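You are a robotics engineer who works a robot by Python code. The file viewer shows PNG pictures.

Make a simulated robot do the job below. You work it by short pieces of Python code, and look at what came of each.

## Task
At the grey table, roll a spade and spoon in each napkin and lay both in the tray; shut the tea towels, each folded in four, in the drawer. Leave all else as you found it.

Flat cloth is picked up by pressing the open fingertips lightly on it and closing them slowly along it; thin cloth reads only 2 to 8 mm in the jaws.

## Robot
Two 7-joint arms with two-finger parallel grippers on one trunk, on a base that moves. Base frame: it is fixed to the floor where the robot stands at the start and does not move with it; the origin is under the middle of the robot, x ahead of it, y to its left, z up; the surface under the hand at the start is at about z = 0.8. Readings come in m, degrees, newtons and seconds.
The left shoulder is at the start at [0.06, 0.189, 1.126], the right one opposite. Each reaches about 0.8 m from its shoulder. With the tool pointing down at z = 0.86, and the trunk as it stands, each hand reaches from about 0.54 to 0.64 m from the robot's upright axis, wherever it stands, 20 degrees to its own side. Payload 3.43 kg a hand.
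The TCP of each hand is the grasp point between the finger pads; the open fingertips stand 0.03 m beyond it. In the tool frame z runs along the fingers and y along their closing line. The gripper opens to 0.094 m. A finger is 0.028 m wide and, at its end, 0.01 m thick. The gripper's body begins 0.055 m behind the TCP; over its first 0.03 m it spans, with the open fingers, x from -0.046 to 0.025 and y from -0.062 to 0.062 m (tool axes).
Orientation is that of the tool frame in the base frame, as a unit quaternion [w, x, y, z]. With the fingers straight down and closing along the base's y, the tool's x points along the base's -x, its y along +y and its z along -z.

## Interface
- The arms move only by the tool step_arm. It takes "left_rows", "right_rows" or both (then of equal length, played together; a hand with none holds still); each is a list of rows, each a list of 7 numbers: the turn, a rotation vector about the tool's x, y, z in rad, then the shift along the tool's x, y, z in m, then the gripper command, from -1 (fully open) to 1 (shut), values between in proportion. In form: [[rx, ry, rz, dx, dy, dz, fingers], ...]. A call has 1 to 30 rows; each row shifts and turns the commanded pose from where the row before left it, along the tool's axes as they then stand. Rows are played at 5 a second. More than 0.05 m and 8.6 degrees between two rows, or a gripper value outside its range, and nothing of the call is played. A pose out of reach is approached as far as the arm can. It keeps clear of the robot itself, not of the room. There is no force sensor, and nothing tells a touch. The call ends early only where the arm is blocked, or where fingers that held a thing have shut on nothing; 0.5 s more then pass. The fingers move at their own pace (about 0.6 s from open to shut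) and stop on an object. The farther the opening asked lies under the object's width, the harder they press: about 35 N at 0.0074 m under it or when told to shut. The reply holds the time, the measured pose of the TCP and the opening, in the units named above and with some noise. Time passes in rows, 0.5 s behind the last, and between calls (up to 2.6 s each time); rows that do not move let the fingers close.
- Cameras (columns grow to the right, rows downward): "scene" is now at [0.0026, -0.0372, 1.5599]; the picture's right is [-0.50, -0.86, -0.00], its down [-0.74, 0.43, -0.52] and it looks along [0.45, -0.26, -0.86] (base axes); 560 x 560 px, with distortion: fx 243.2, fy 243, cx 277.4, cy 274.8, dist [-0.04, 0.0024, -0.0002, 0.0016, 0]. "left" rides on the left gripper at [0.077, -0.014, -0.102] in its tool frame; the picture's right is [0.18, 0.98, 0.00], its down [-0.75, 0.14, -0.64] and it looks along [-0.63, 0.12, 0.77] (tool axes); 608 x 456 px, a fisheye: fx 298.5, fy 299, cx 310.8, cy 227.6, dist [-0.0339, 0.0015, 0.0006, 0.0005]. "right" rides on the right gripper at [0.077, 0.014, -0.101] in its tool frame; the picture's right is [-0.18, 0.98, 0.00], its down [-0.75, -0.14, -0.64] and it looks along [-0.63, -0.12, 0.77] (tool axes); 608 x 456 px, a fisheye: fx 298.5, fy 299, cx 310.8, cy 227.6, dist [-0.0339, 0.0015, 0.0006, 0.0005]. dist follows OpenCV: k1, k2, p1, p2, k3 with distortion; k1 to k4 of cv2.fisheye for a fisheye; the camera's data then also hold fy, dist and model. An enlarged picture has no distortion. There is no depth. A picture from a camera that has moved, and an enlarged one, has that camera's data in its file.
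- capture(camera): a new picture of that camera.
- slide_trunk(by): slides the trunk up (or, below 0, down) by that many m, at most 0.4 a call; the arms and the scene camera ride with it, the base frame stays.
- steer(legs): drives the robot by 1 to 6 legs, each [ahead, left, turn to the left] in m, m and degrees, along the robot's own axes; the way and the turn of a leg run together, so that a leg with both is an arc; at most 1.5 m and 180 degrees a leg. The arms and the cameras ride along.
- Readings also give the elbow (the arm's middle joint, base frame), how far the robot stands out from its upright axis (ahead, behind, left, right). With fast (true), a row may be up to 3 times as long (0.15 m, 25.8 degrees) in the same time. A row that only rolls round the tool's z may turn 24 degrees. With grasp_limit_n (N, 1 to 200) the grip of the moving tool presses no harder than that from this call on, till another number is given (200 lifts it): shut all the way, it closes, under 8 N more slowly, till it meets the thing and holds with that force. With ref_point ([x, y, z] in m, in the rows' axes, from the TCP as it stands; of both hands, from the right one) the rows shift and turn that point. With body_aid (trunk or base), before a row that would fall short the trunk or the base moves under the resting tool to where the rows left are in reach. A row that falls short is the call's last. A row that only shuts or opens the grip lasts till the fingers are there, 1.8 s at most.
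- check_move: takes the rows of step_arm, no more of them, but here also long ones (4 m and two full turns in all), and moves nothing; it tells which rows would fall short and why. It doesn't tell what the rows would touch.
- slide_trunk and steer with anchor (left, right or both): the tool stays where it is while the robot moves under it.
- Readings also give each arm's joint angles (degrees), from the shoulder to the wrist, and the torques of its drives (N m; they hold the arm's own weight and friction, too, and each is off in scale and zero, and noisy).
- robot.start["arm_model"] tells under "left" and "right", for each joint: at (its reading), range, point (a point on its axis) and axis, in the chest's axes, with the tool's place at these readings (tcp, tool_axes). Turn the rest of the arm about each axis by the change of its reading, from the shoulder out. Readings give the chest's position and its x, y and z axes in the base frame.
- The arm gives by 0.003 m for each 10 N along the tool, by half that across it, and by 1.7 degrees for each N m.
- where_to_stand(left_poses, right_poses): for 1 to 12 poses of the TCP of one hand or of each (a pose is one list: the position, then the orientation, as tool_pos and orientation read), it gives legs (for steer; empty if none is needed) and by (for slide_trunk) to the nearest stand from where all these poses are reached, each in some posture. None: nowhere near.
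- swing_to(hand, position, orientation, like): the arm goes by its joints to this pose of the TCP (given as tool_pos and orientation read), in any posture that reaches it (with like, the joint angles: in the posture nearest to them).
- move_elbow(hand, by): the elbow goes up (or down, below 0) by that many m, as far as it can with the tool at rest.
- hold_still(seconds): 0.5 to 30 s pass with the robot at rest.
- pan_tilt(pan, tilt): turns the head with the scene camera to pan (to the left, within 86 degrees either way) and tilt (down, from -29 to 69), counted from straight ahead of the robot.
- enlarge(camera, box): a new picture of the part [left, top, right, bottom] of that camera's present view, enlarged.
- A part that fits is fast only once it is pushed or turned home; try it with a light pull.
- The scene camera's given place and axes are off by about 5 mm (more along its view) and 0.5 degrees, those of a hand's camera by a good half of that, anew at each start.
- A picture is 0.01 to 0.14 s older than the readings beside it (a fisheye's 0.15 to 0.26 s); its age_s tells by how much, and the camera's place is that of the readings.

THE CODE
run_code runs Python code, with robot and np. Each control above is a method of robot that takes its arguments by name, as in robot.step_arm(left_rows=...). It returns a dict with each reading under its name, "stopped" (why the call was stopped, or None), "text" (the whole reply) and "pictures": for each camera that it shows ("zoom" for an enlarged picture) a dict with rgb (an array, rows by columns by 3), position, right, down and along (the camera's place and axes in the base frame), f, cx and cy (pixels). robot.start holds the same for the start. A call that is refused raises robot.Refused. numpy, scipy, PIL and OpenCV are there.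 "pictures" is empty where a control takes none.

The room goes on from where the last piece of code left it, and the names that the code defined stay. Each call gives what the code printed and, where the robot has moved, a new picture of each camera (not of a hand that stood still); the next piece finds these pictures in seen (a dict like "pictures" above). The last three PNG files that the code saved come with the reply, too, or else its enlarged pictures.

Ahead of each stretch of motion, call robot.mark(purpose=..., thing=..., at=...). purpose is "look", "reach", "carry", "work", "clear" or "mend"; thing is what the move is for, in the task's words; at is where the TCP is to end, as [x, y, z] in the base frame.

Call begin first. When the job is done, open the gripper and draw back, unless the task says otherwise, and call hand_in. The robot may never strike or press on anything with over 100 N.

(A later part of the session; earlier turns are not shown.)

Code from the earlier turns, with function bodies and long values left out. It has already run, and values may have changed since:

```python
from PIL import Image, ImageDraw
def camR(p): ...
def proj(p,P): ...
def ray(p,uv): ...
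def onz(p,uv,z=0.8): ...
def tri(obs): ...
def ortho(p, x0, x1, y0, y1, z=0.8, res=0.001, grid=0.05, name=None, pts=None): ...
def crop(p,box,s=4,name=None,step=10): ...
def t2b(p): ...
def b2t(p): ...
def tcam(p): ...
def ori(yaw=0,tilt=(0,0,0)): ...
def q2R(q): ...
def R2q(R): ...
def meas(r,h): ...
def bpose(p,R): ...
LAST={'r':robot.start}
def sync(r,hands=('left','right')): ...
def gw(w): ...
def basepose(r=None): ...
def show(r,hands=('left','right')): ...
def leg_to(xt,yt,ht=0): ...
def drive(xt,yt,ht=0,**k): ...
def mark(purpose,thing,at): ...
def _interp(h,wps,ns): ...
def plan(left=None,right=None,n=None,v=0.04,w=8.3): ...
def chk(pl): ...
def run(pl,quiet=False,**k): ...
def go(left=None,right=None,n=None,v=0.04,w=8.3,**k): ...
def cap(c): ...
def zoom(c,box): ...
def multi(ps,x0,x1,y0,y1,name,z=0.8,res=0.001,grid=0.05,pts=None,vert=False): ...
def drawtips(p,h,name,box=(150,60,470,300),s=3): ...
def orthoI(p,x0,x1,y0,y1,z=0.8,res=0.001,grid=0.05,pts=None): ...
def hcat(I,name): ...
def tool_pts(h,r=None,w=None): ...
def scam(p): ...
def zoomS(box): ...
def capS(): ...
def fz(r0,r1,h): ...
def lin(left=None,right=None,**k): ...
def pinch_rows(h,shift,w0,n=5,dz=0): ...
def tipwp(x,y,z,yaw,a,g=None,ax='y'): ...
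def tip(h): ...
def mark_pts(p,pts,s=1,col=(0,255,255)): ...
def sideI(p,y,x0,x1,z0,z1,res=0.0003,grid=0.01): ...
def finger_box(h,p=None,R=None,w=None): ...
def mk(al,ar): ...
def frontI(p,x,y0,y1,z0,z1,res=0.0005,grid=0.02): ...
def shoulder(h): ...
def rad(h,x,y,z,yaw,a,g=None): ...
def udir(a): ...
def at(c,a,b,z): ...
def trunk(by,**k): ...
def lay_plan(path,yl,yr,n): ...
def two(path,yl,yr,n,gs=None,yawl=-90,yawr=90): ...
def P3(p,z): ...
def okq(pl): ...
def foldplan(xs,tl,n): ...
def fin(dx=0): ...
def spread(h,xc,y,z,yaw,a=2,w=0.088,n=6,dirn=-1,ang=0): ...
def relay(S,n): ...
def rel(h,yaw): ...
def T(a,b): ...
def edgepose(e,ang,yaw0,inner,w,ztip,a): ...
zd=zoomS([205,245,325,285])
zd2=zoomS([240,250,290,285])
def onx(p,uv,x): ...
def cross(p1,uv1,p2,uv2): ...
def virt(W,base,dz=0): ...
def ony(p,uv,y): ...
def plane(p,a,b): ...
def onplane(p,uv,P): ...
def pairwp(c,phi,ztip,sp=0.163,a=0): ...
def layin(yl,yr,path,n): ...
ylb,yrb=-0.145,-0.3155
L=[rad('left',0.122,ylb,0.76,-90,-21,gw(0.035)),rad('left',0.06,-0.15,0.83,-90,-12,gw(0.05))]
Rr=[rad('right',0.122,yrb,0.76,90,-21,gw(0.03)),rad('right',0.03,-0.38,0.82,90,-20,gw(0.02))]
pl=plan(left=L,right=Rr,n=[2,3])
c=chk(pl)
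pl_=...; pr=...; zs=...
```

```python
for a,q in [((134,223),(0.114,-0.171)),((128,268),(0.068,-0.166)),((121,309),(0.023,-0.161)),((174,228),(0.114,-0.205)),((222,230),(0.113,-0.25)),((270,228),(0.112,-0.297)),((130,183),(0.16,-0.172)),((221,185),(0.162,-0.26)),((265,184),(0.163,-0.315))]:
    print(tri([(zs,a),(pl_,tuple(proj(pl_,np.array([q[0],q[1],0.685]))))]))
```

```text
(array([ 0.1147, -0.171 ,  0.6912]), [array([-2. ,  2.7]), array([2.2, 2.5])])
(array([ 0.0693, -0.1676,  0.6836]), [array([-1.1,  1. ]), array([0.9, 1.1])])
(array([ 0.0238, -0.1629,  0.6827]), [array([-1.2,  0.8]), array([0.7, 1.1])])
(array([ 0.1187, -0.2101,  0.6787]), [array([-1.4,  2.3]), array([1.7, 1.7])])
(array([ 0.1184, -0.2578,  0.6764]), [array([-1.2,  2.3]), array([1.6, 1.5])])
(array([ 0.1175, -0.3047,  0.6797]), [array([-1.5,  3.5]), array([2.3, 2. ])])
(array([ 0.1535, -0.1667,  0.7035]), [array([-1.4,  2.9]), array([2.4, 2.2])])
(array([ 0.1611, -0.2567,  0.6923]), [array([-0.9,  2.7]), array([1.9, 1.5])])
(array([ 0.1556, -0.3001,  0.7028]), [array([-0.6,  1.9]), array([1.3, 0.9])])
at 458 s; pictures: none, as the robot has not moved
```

```python
mark('reach','drawer',[-0.12,-0.45,0.74])
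yp=-0.45
Rr=[rad('right',-0.07,-0.425,0.825,90,-30,1),rad('right',-0.112,-0.445,0.775,90,-42,1),rad('right',-0.103,yp,0.722,90,-50,1)]
L=[rad('left',0.0,-0.13,0.89,-90,-8,gw(0.07)),rad('left',-0.06,-0.11,0.92,-90,-4,-1),rad('left',-0.10,-0.09,0.93,-90,0,-1)]
push=[rad('right',-0.075,yp,0.722,90,-50,1),rad('right',0.15,yp,0.722,90,-55,1),rad('right',0.187,yp,0.722,90,-55,1)]
c=chk(plan(right=Rr+push,n=[3,2,2,2,7,3]))
pl=plan(left=L,right=Rr,n=[3,2,2]); c2=chk(pl)
print(np.round([p+0.03*R[:,2] for p,R in zip(pl['right'][1],pl['right'][2])],3))
```

```text
check 19 rows: right hand would fall short: row 3, 4, 5, 6 (row 3: joint 2, 5 at its end (1 is at the shoulder); short by 0.012 m and 1.0 degrees; another posture of the arm reaches the last pose; with body_aid the robot looks for a place from which the rows are in reach)
check 7 rows: right hand would fall short: row 3, 4, 5, 6 (row 3: joint 2, 5 at its end (1 is at the shoulder); short by 0.012 m and 1.0 degrees; another posture of the arm reaches the last pose; with body_aid the robot looks for a place from which the rows are in reach)
[[ 0.03  -0.38   0.82 ]
 [ 0.005 -0.392  0.822]
 [-0.035 -0.409  0.824]
 [-0.07  -0.425  0.825]
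 [-0.098 -0.437  0.807]
 [-0.112 -0.445  0.775]
 [-0.108 -0.448  0.744]
 [-0.103 -0.45   0.722]]
at 458 s; pictures: scene
```

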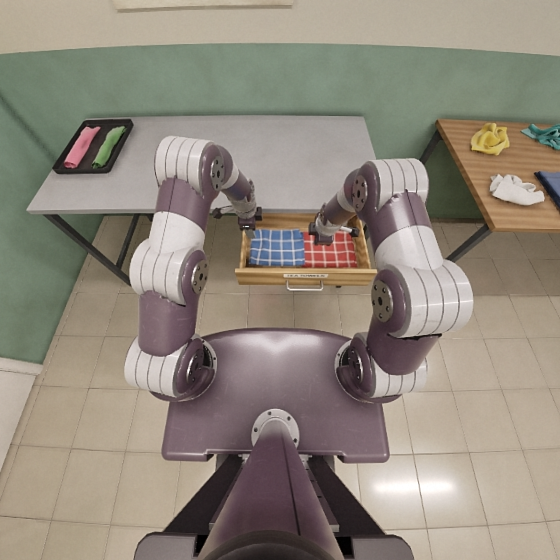

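```python
found=None
for a1,a2,a3 in [(-15,-20,-30),(-10,-15,-25),(-20,-25,-35),(-8,-8,-20)]:
    Rr=[rad('right',-0.07,-0.425,0.822,90,a1,1),rad('right',-0.114,-0.445,0.775,90,a2,1),rad('right',-0.107,yp,0.722,90,a3,1)]
    push=[rad('right',-0.078,yp,0.722,90,a3-4,1),rad('right',0.03,yp,0.722,90,-48,1),rad('right',0.15,yp,0.722,90,-55,1),rad('right',0.183,yp,0.722,90,-55,1)]
    c=chk(plan(right=Rr+push,n=[3,2,2,2,4,4,3]))
    if 'every row' in c['text']: found=(Rr,push); print(a1,a2,a3); break
```

```text
check 20 rows: every row is in reach
-15 -20 -30
at 458 s; pictures: scene
```

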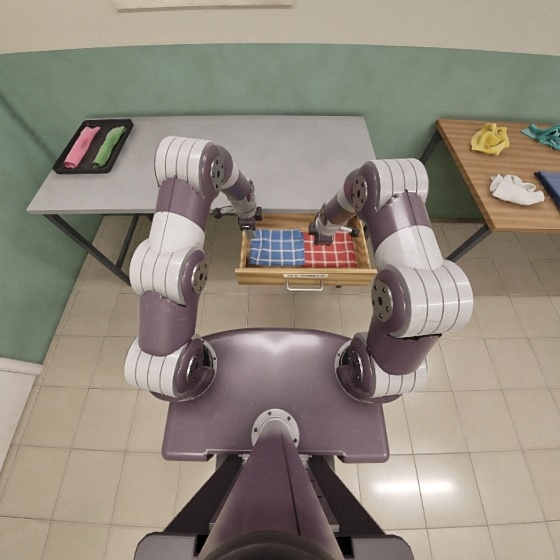

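```python
Rr,push=found
r=run(plan(left=L,right=Rr,n=[3,2,2]))
mark('work','drawer',[0.163,yp,0.739])
r=run(plan(right=push,n=[2,4,4,3])); r1=r
zs=zoomS([230,195,370,255]); Image.fromarray(zs['rgb']).save('a.png')
```

```text
t 460.2 stopped None base_t [-0.4865 -0.2437  0.6   ] chest z 1.0927
  left p [-0.0992 -0.0908  0.9599] err [ 0.0008 -0.0008 -0.0001] rot err [-0.2  0.1  0.3] w 0.0939 q [-6.8, 20.6, 2.9, 123.2, 0.4, 33.2, -84.0] tau [0.17, -8.5, -7.9, -3.35, -0.11, 0.15, 0.18]
  right p [-0.1223 -0.4488  0.7479] err [-0.0003  0.0003 -0.0001] rot err [-0.   0.1  0.1] w 0.0 q [3.7, 22.1, 70.5, 98.9, 0.2, -41.5, -93.3] tau [0.12, -9.98, -5.9, 0.81, 0.11, -0.57, 0.16]
t 463.1 stopped None base_t [-0.4865 -0.2437  0.6   ] chest z 1.0924
  right p [ 0.154  -0.4468  0.736 ] err [-0.0045  0.0025 -0.0032] rot err [0.1 0.8 0.6] w 0.0 q [2.2, 59.0, 47.7, 51.8, -0.8, -32.9, -91.3] tau [4.92, -21.47, -14.45, -6.6, 0.92, -2.47, 0.34]
at 463 s; pictures: scene, right, left, a.png
```

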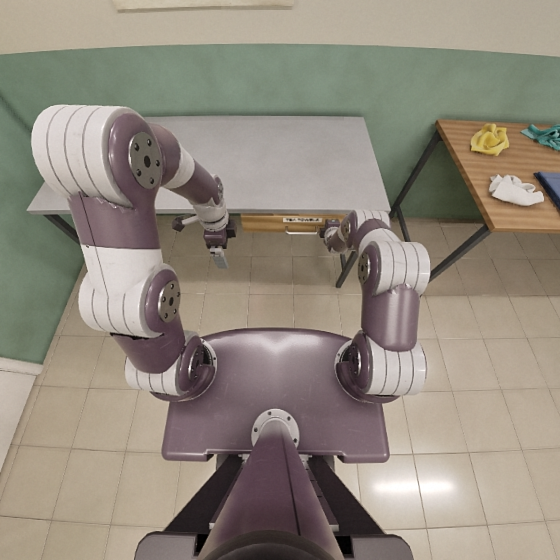

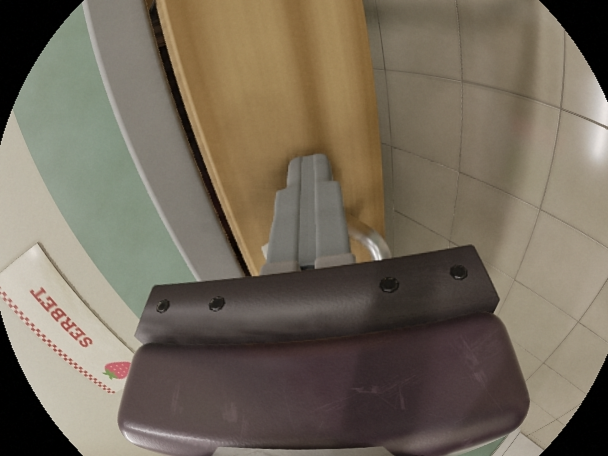

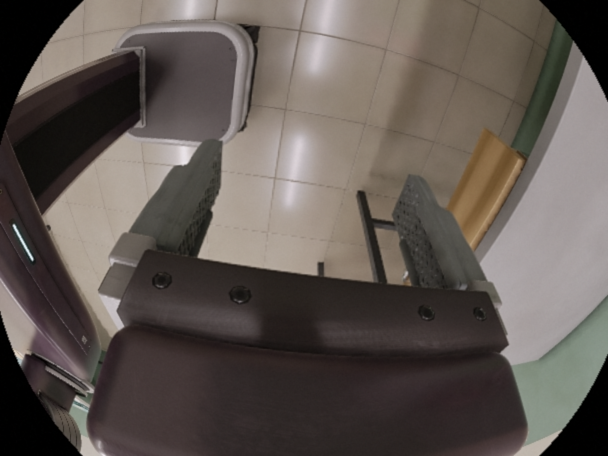

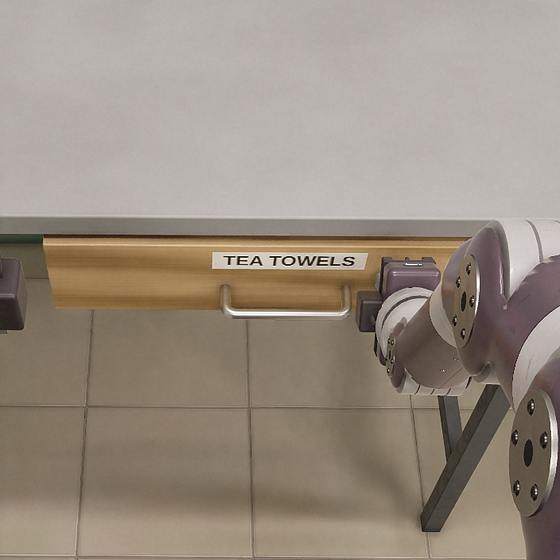

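```python
r=run(plan(right=[rad('right',0.193,yp+0.001,0.722,90,-55,1)],n=[3]))
zs=zoomS([230,195,370,255]); Image.fromarray(zs['rgb']).save('a.png')
print('handle bar x',onz(zs,(285,317),0.7015),'face bottom',onz(zs,(140,310),0.668))
```

```text
t 463.9 stopped None base_t [-0.4865 -0.2437  0.6   ] chest z 1.0924
  right p [ 0.1644 -0.4463  0.7357] err [-0.0041  0.0019 -0.0035] rot err [0.  0.7 0.4] w 0.0 q [2.1, 60.9, 45.9, 49.9, -0.4, -31.1, -91.4] tau [3.01, -22.38, -14.0, -6.1, 0.69, -2.47, 0.25]
handle bar x [[ 0.1397 -0.3416  0.7015]] face bottom [[ 0.1731 -0.1857  0.668 ]]
at 464 s; pictures: scene, right, a.png
```

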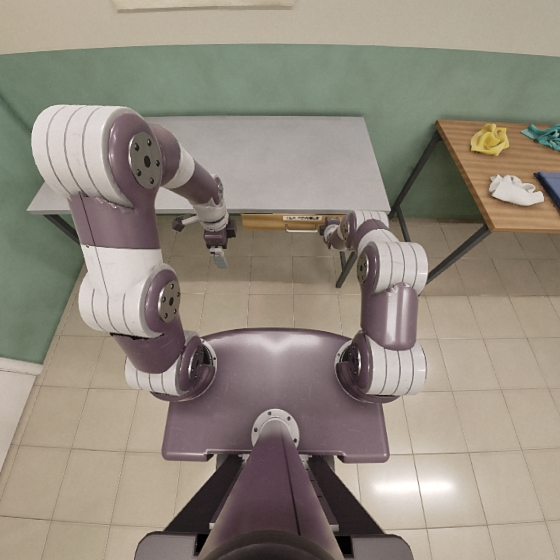

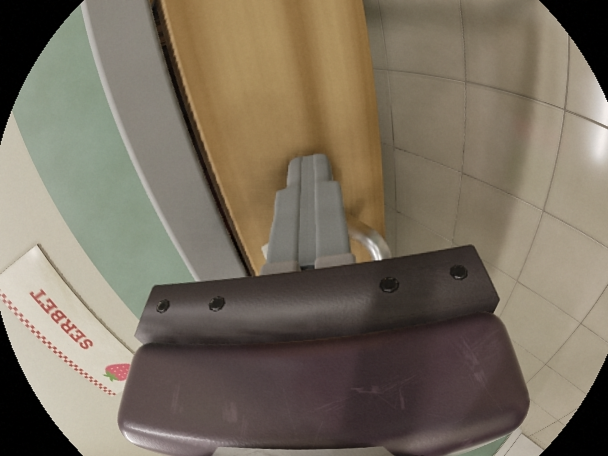

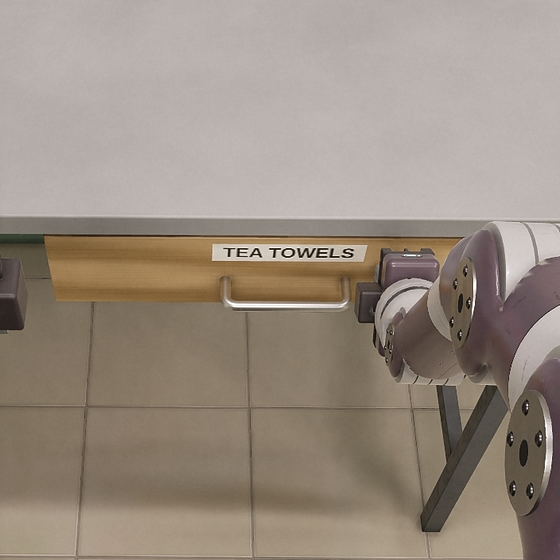

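```python
print('bar',onz(zs,(285,308.5),0.7015))
r=run(plan(right=[rad('right',0.201,yp+0.001,0.722,90,-55,1)],n=[3]))
zs=zoomS([230,195,370,255]); Image.fromarray(zs['rgb']).save('a.png')
def barrow(zs):
    g=zs['rgb'][285:325,255:315].astype(float); s=(g[...,2]-0.6*g[...,0]).mean(1); return 285+int(np.argmax(g.min(2).mean(1)))
print(barrow(zs),onz(zs,(285,barrow(zs)),0.7015))
```

```text
bar [[ 0.1509 -0.342   0.7015]]
t 464.7 stopped None base_t [-0.4867 -0.2437  0.6   ] chest z 1.0926
  right p [ 0.1661 -0.4467  0.7364] err [-0.0103  0.0016 -0.0028] rot err [0.1 0.9 0.5] w 0.0 q [2.1, 61.6, 45.1, 49.2, -0.7, -30.0, -91.3] tau [2.47, -24.76, -17.94, -9.49, 0.56, -3.13, 0.36]
303 [[ 0.1578 -0.3426  0.7015]]
at 465 s; pictures: scene, a.png
```

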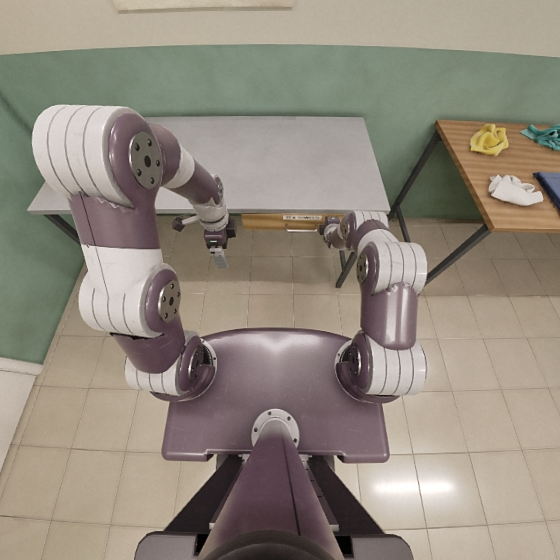

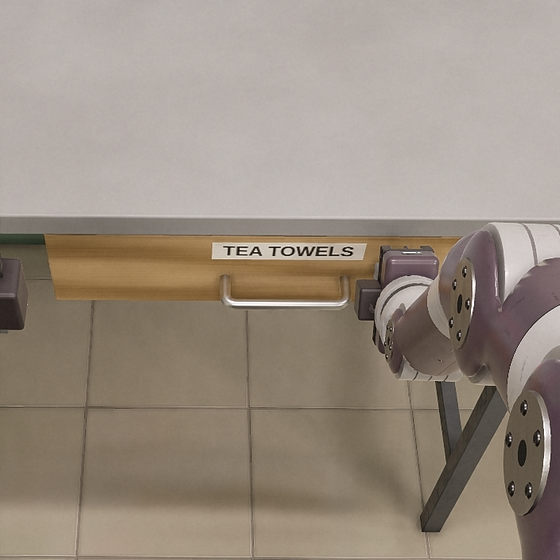

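```python
mark('clear','drawer',[-0.08,-0.43,0.93])
pl=plan(right=[rad('right',0.15,yp,0.735,90,-54,1),rad('right',0.05,-0.445,0.80,90,-35,gw(0.05)),rad('right',-0.07,-0.435,0.91,90,-5,-1)],n=[2,3,5]); c=chk(pl)
if 'every row' in c['text']: r=run(pl)
zs=zoomS([225,195,385,255]); zt=zoomS([50,105,140,185])
hcat([Image.fromarray(zs['rgb']),Image.fromarray(zt['rgb'])],'a.png')
print(barrow(zoomS([230,195,370,255])))
```

```text
check 10 rows: every row is in reach
t 467.4 stopped None base_t [-0.4865 -0.2437  0.6   ] chest z 1.0942
  right p [-0.0731 -0.4353  0.9398] err [-0.0005 -0.0004 -0.0001] rot err [ 0.1 -0.2  0. ] w 0.0939 q [1.1, 16.8, 16.5, 116.1, 0.1, 25.3, -90.6] tau [0.93, -10.27, -8.03, -2.77, 0.17, 0.0, 0.08]
304
at 467 s; pictures: scene, right, a.png
```

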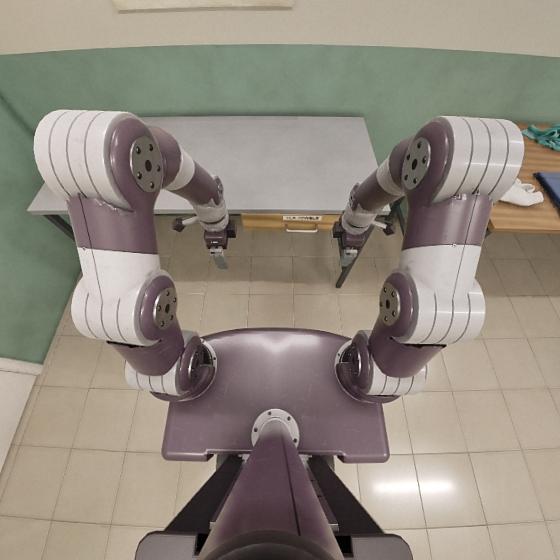

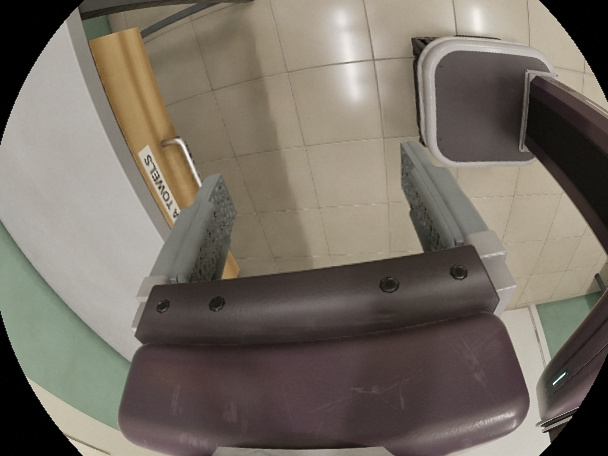

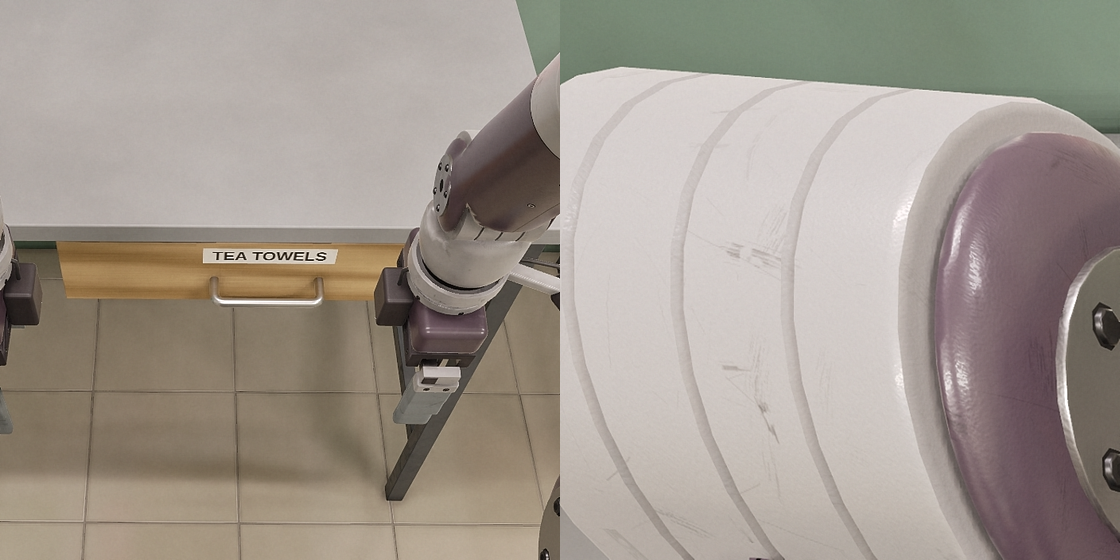

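```python
pr=cap('right'); zr=zoom('right',[130,110,230,210]); Image.fromarray(zr['rgb']).save('a.png')
print('post base',tri([(zs,(320,279)),(pr,(162,143))]),'bend',tri([(zs,(316,301)),(pr,(179,142))]))
print('label',tri([(zs,(336,263)),(pr,(148,146))]))
```

```text
post base (array([ 0.1759, -0.4082,  0.7075]), [array([0.2, 8.1]), array([-5.8,  3.5])]) bend (array([ 0.1458, -0.4021,  0.706 ]), [array([0.7, 6.6]), array([-4.7,  3.1])])
label (array([ 0.1726, -0.4212,  0.7416]), [array([-0.4,  7.9]), array([-6. ,  3.2])])
at 467 s; pictures: a.png
```

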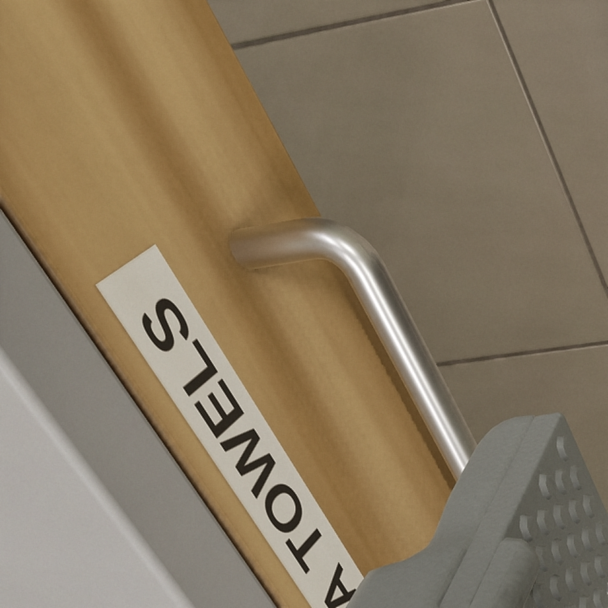

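```python
print('post base',tri([(zs,(320,279)),(zr,(237,247))]),'bend',tri([(zs,(316,301)),(zr,(336,243))]))
print('label',tri([(zs,(336,263)),(zr,(156,245))]))
```

```text
post base (array([ 0.1759, -0.408 ,  0.7082]), [array([0.2, 7.8]), array([-31. ,  13.7])]) bend (array([ 0.1474, -0.4027,  0.7032]), [array([0.7, 6.9]), array([-25.8,  14. ])])
label (array([ 0.1744, -0.4219,  0.7389]), [array([-0.4,  8.3]), array([-37. ,  13.5])])
at 467 s; pictures: none, as the robot has not moved
```

```python
print('scene: post base',onz(zs,(320,279),0.7015),'bend',onz(zs,(316,301),0.7015),'table top edge',onz(zs,(320,227),0.80),'underside',onz(zs,(320,243),0.777))
print('hand: post base',onz(zr,(237,247),0.7015),'bend',onz(zr,(336,243),0.7015),'underside',onz(zr,(100,345),0.777),'top edge',onz(zr,(60,450),0.80))
print(zr['position'],zs['position'],b2t(LAST['r']['right_tool_pos']))
print('first: post base',onz(zd2,(112,294),0.7015),'bend',onz(zd2,(117,361),0.7015),'edge',onz(zd,(60,252),0.80),onz(zd,(60,264),0.777))
z4=zoomS([285,200,330,240]); Image.fromarray(z4['rgb']).save('a.png')
```

```text
scene: post base [[ 0.1934 -0.4099  0.7015]] bend [[ 0.1592 -0.4028  0.7015]] table top edge [[ 0.1867 -0.3953  0.8   ]] underside [[ 0.1837 -0.3985  0.777 ]]
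hand: post base [[ 0.1694 -0.4083  0.7015]] bend [[ 0.1386 -0.4049  0.7015]] underside [[ 0.159  -0.4141  0.777 ]] top edge [[ 0.1646 -0.3993  0.8   ]]
[-0.0969 -0.5131  1.0393] [-0.4891 -0.2481  1.5252] [-0.0731 -0.4353  0.9398]
first: post base [[ 0.1938 -0.2766  0.7015]] bend [[ 0.1612 -0.2808  0.7015]] edge [[ 0.1874 -0.1422  0.8   ]] [[ 0.1877 -0.1372  0.777 ]]
at 467 s; pictures: a.png
```

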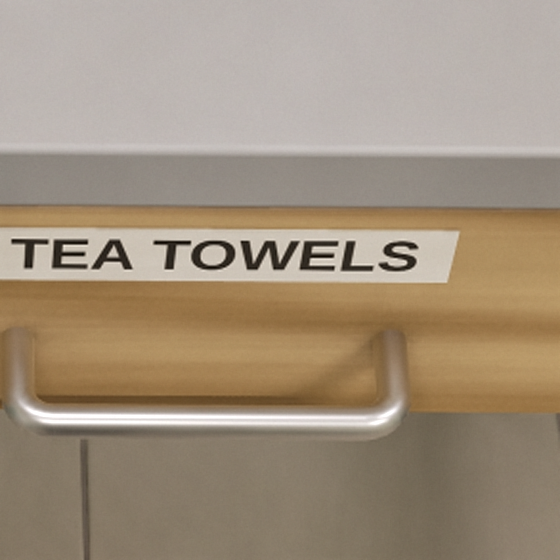

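Request:
hand_in()

```text
Handed in.
```

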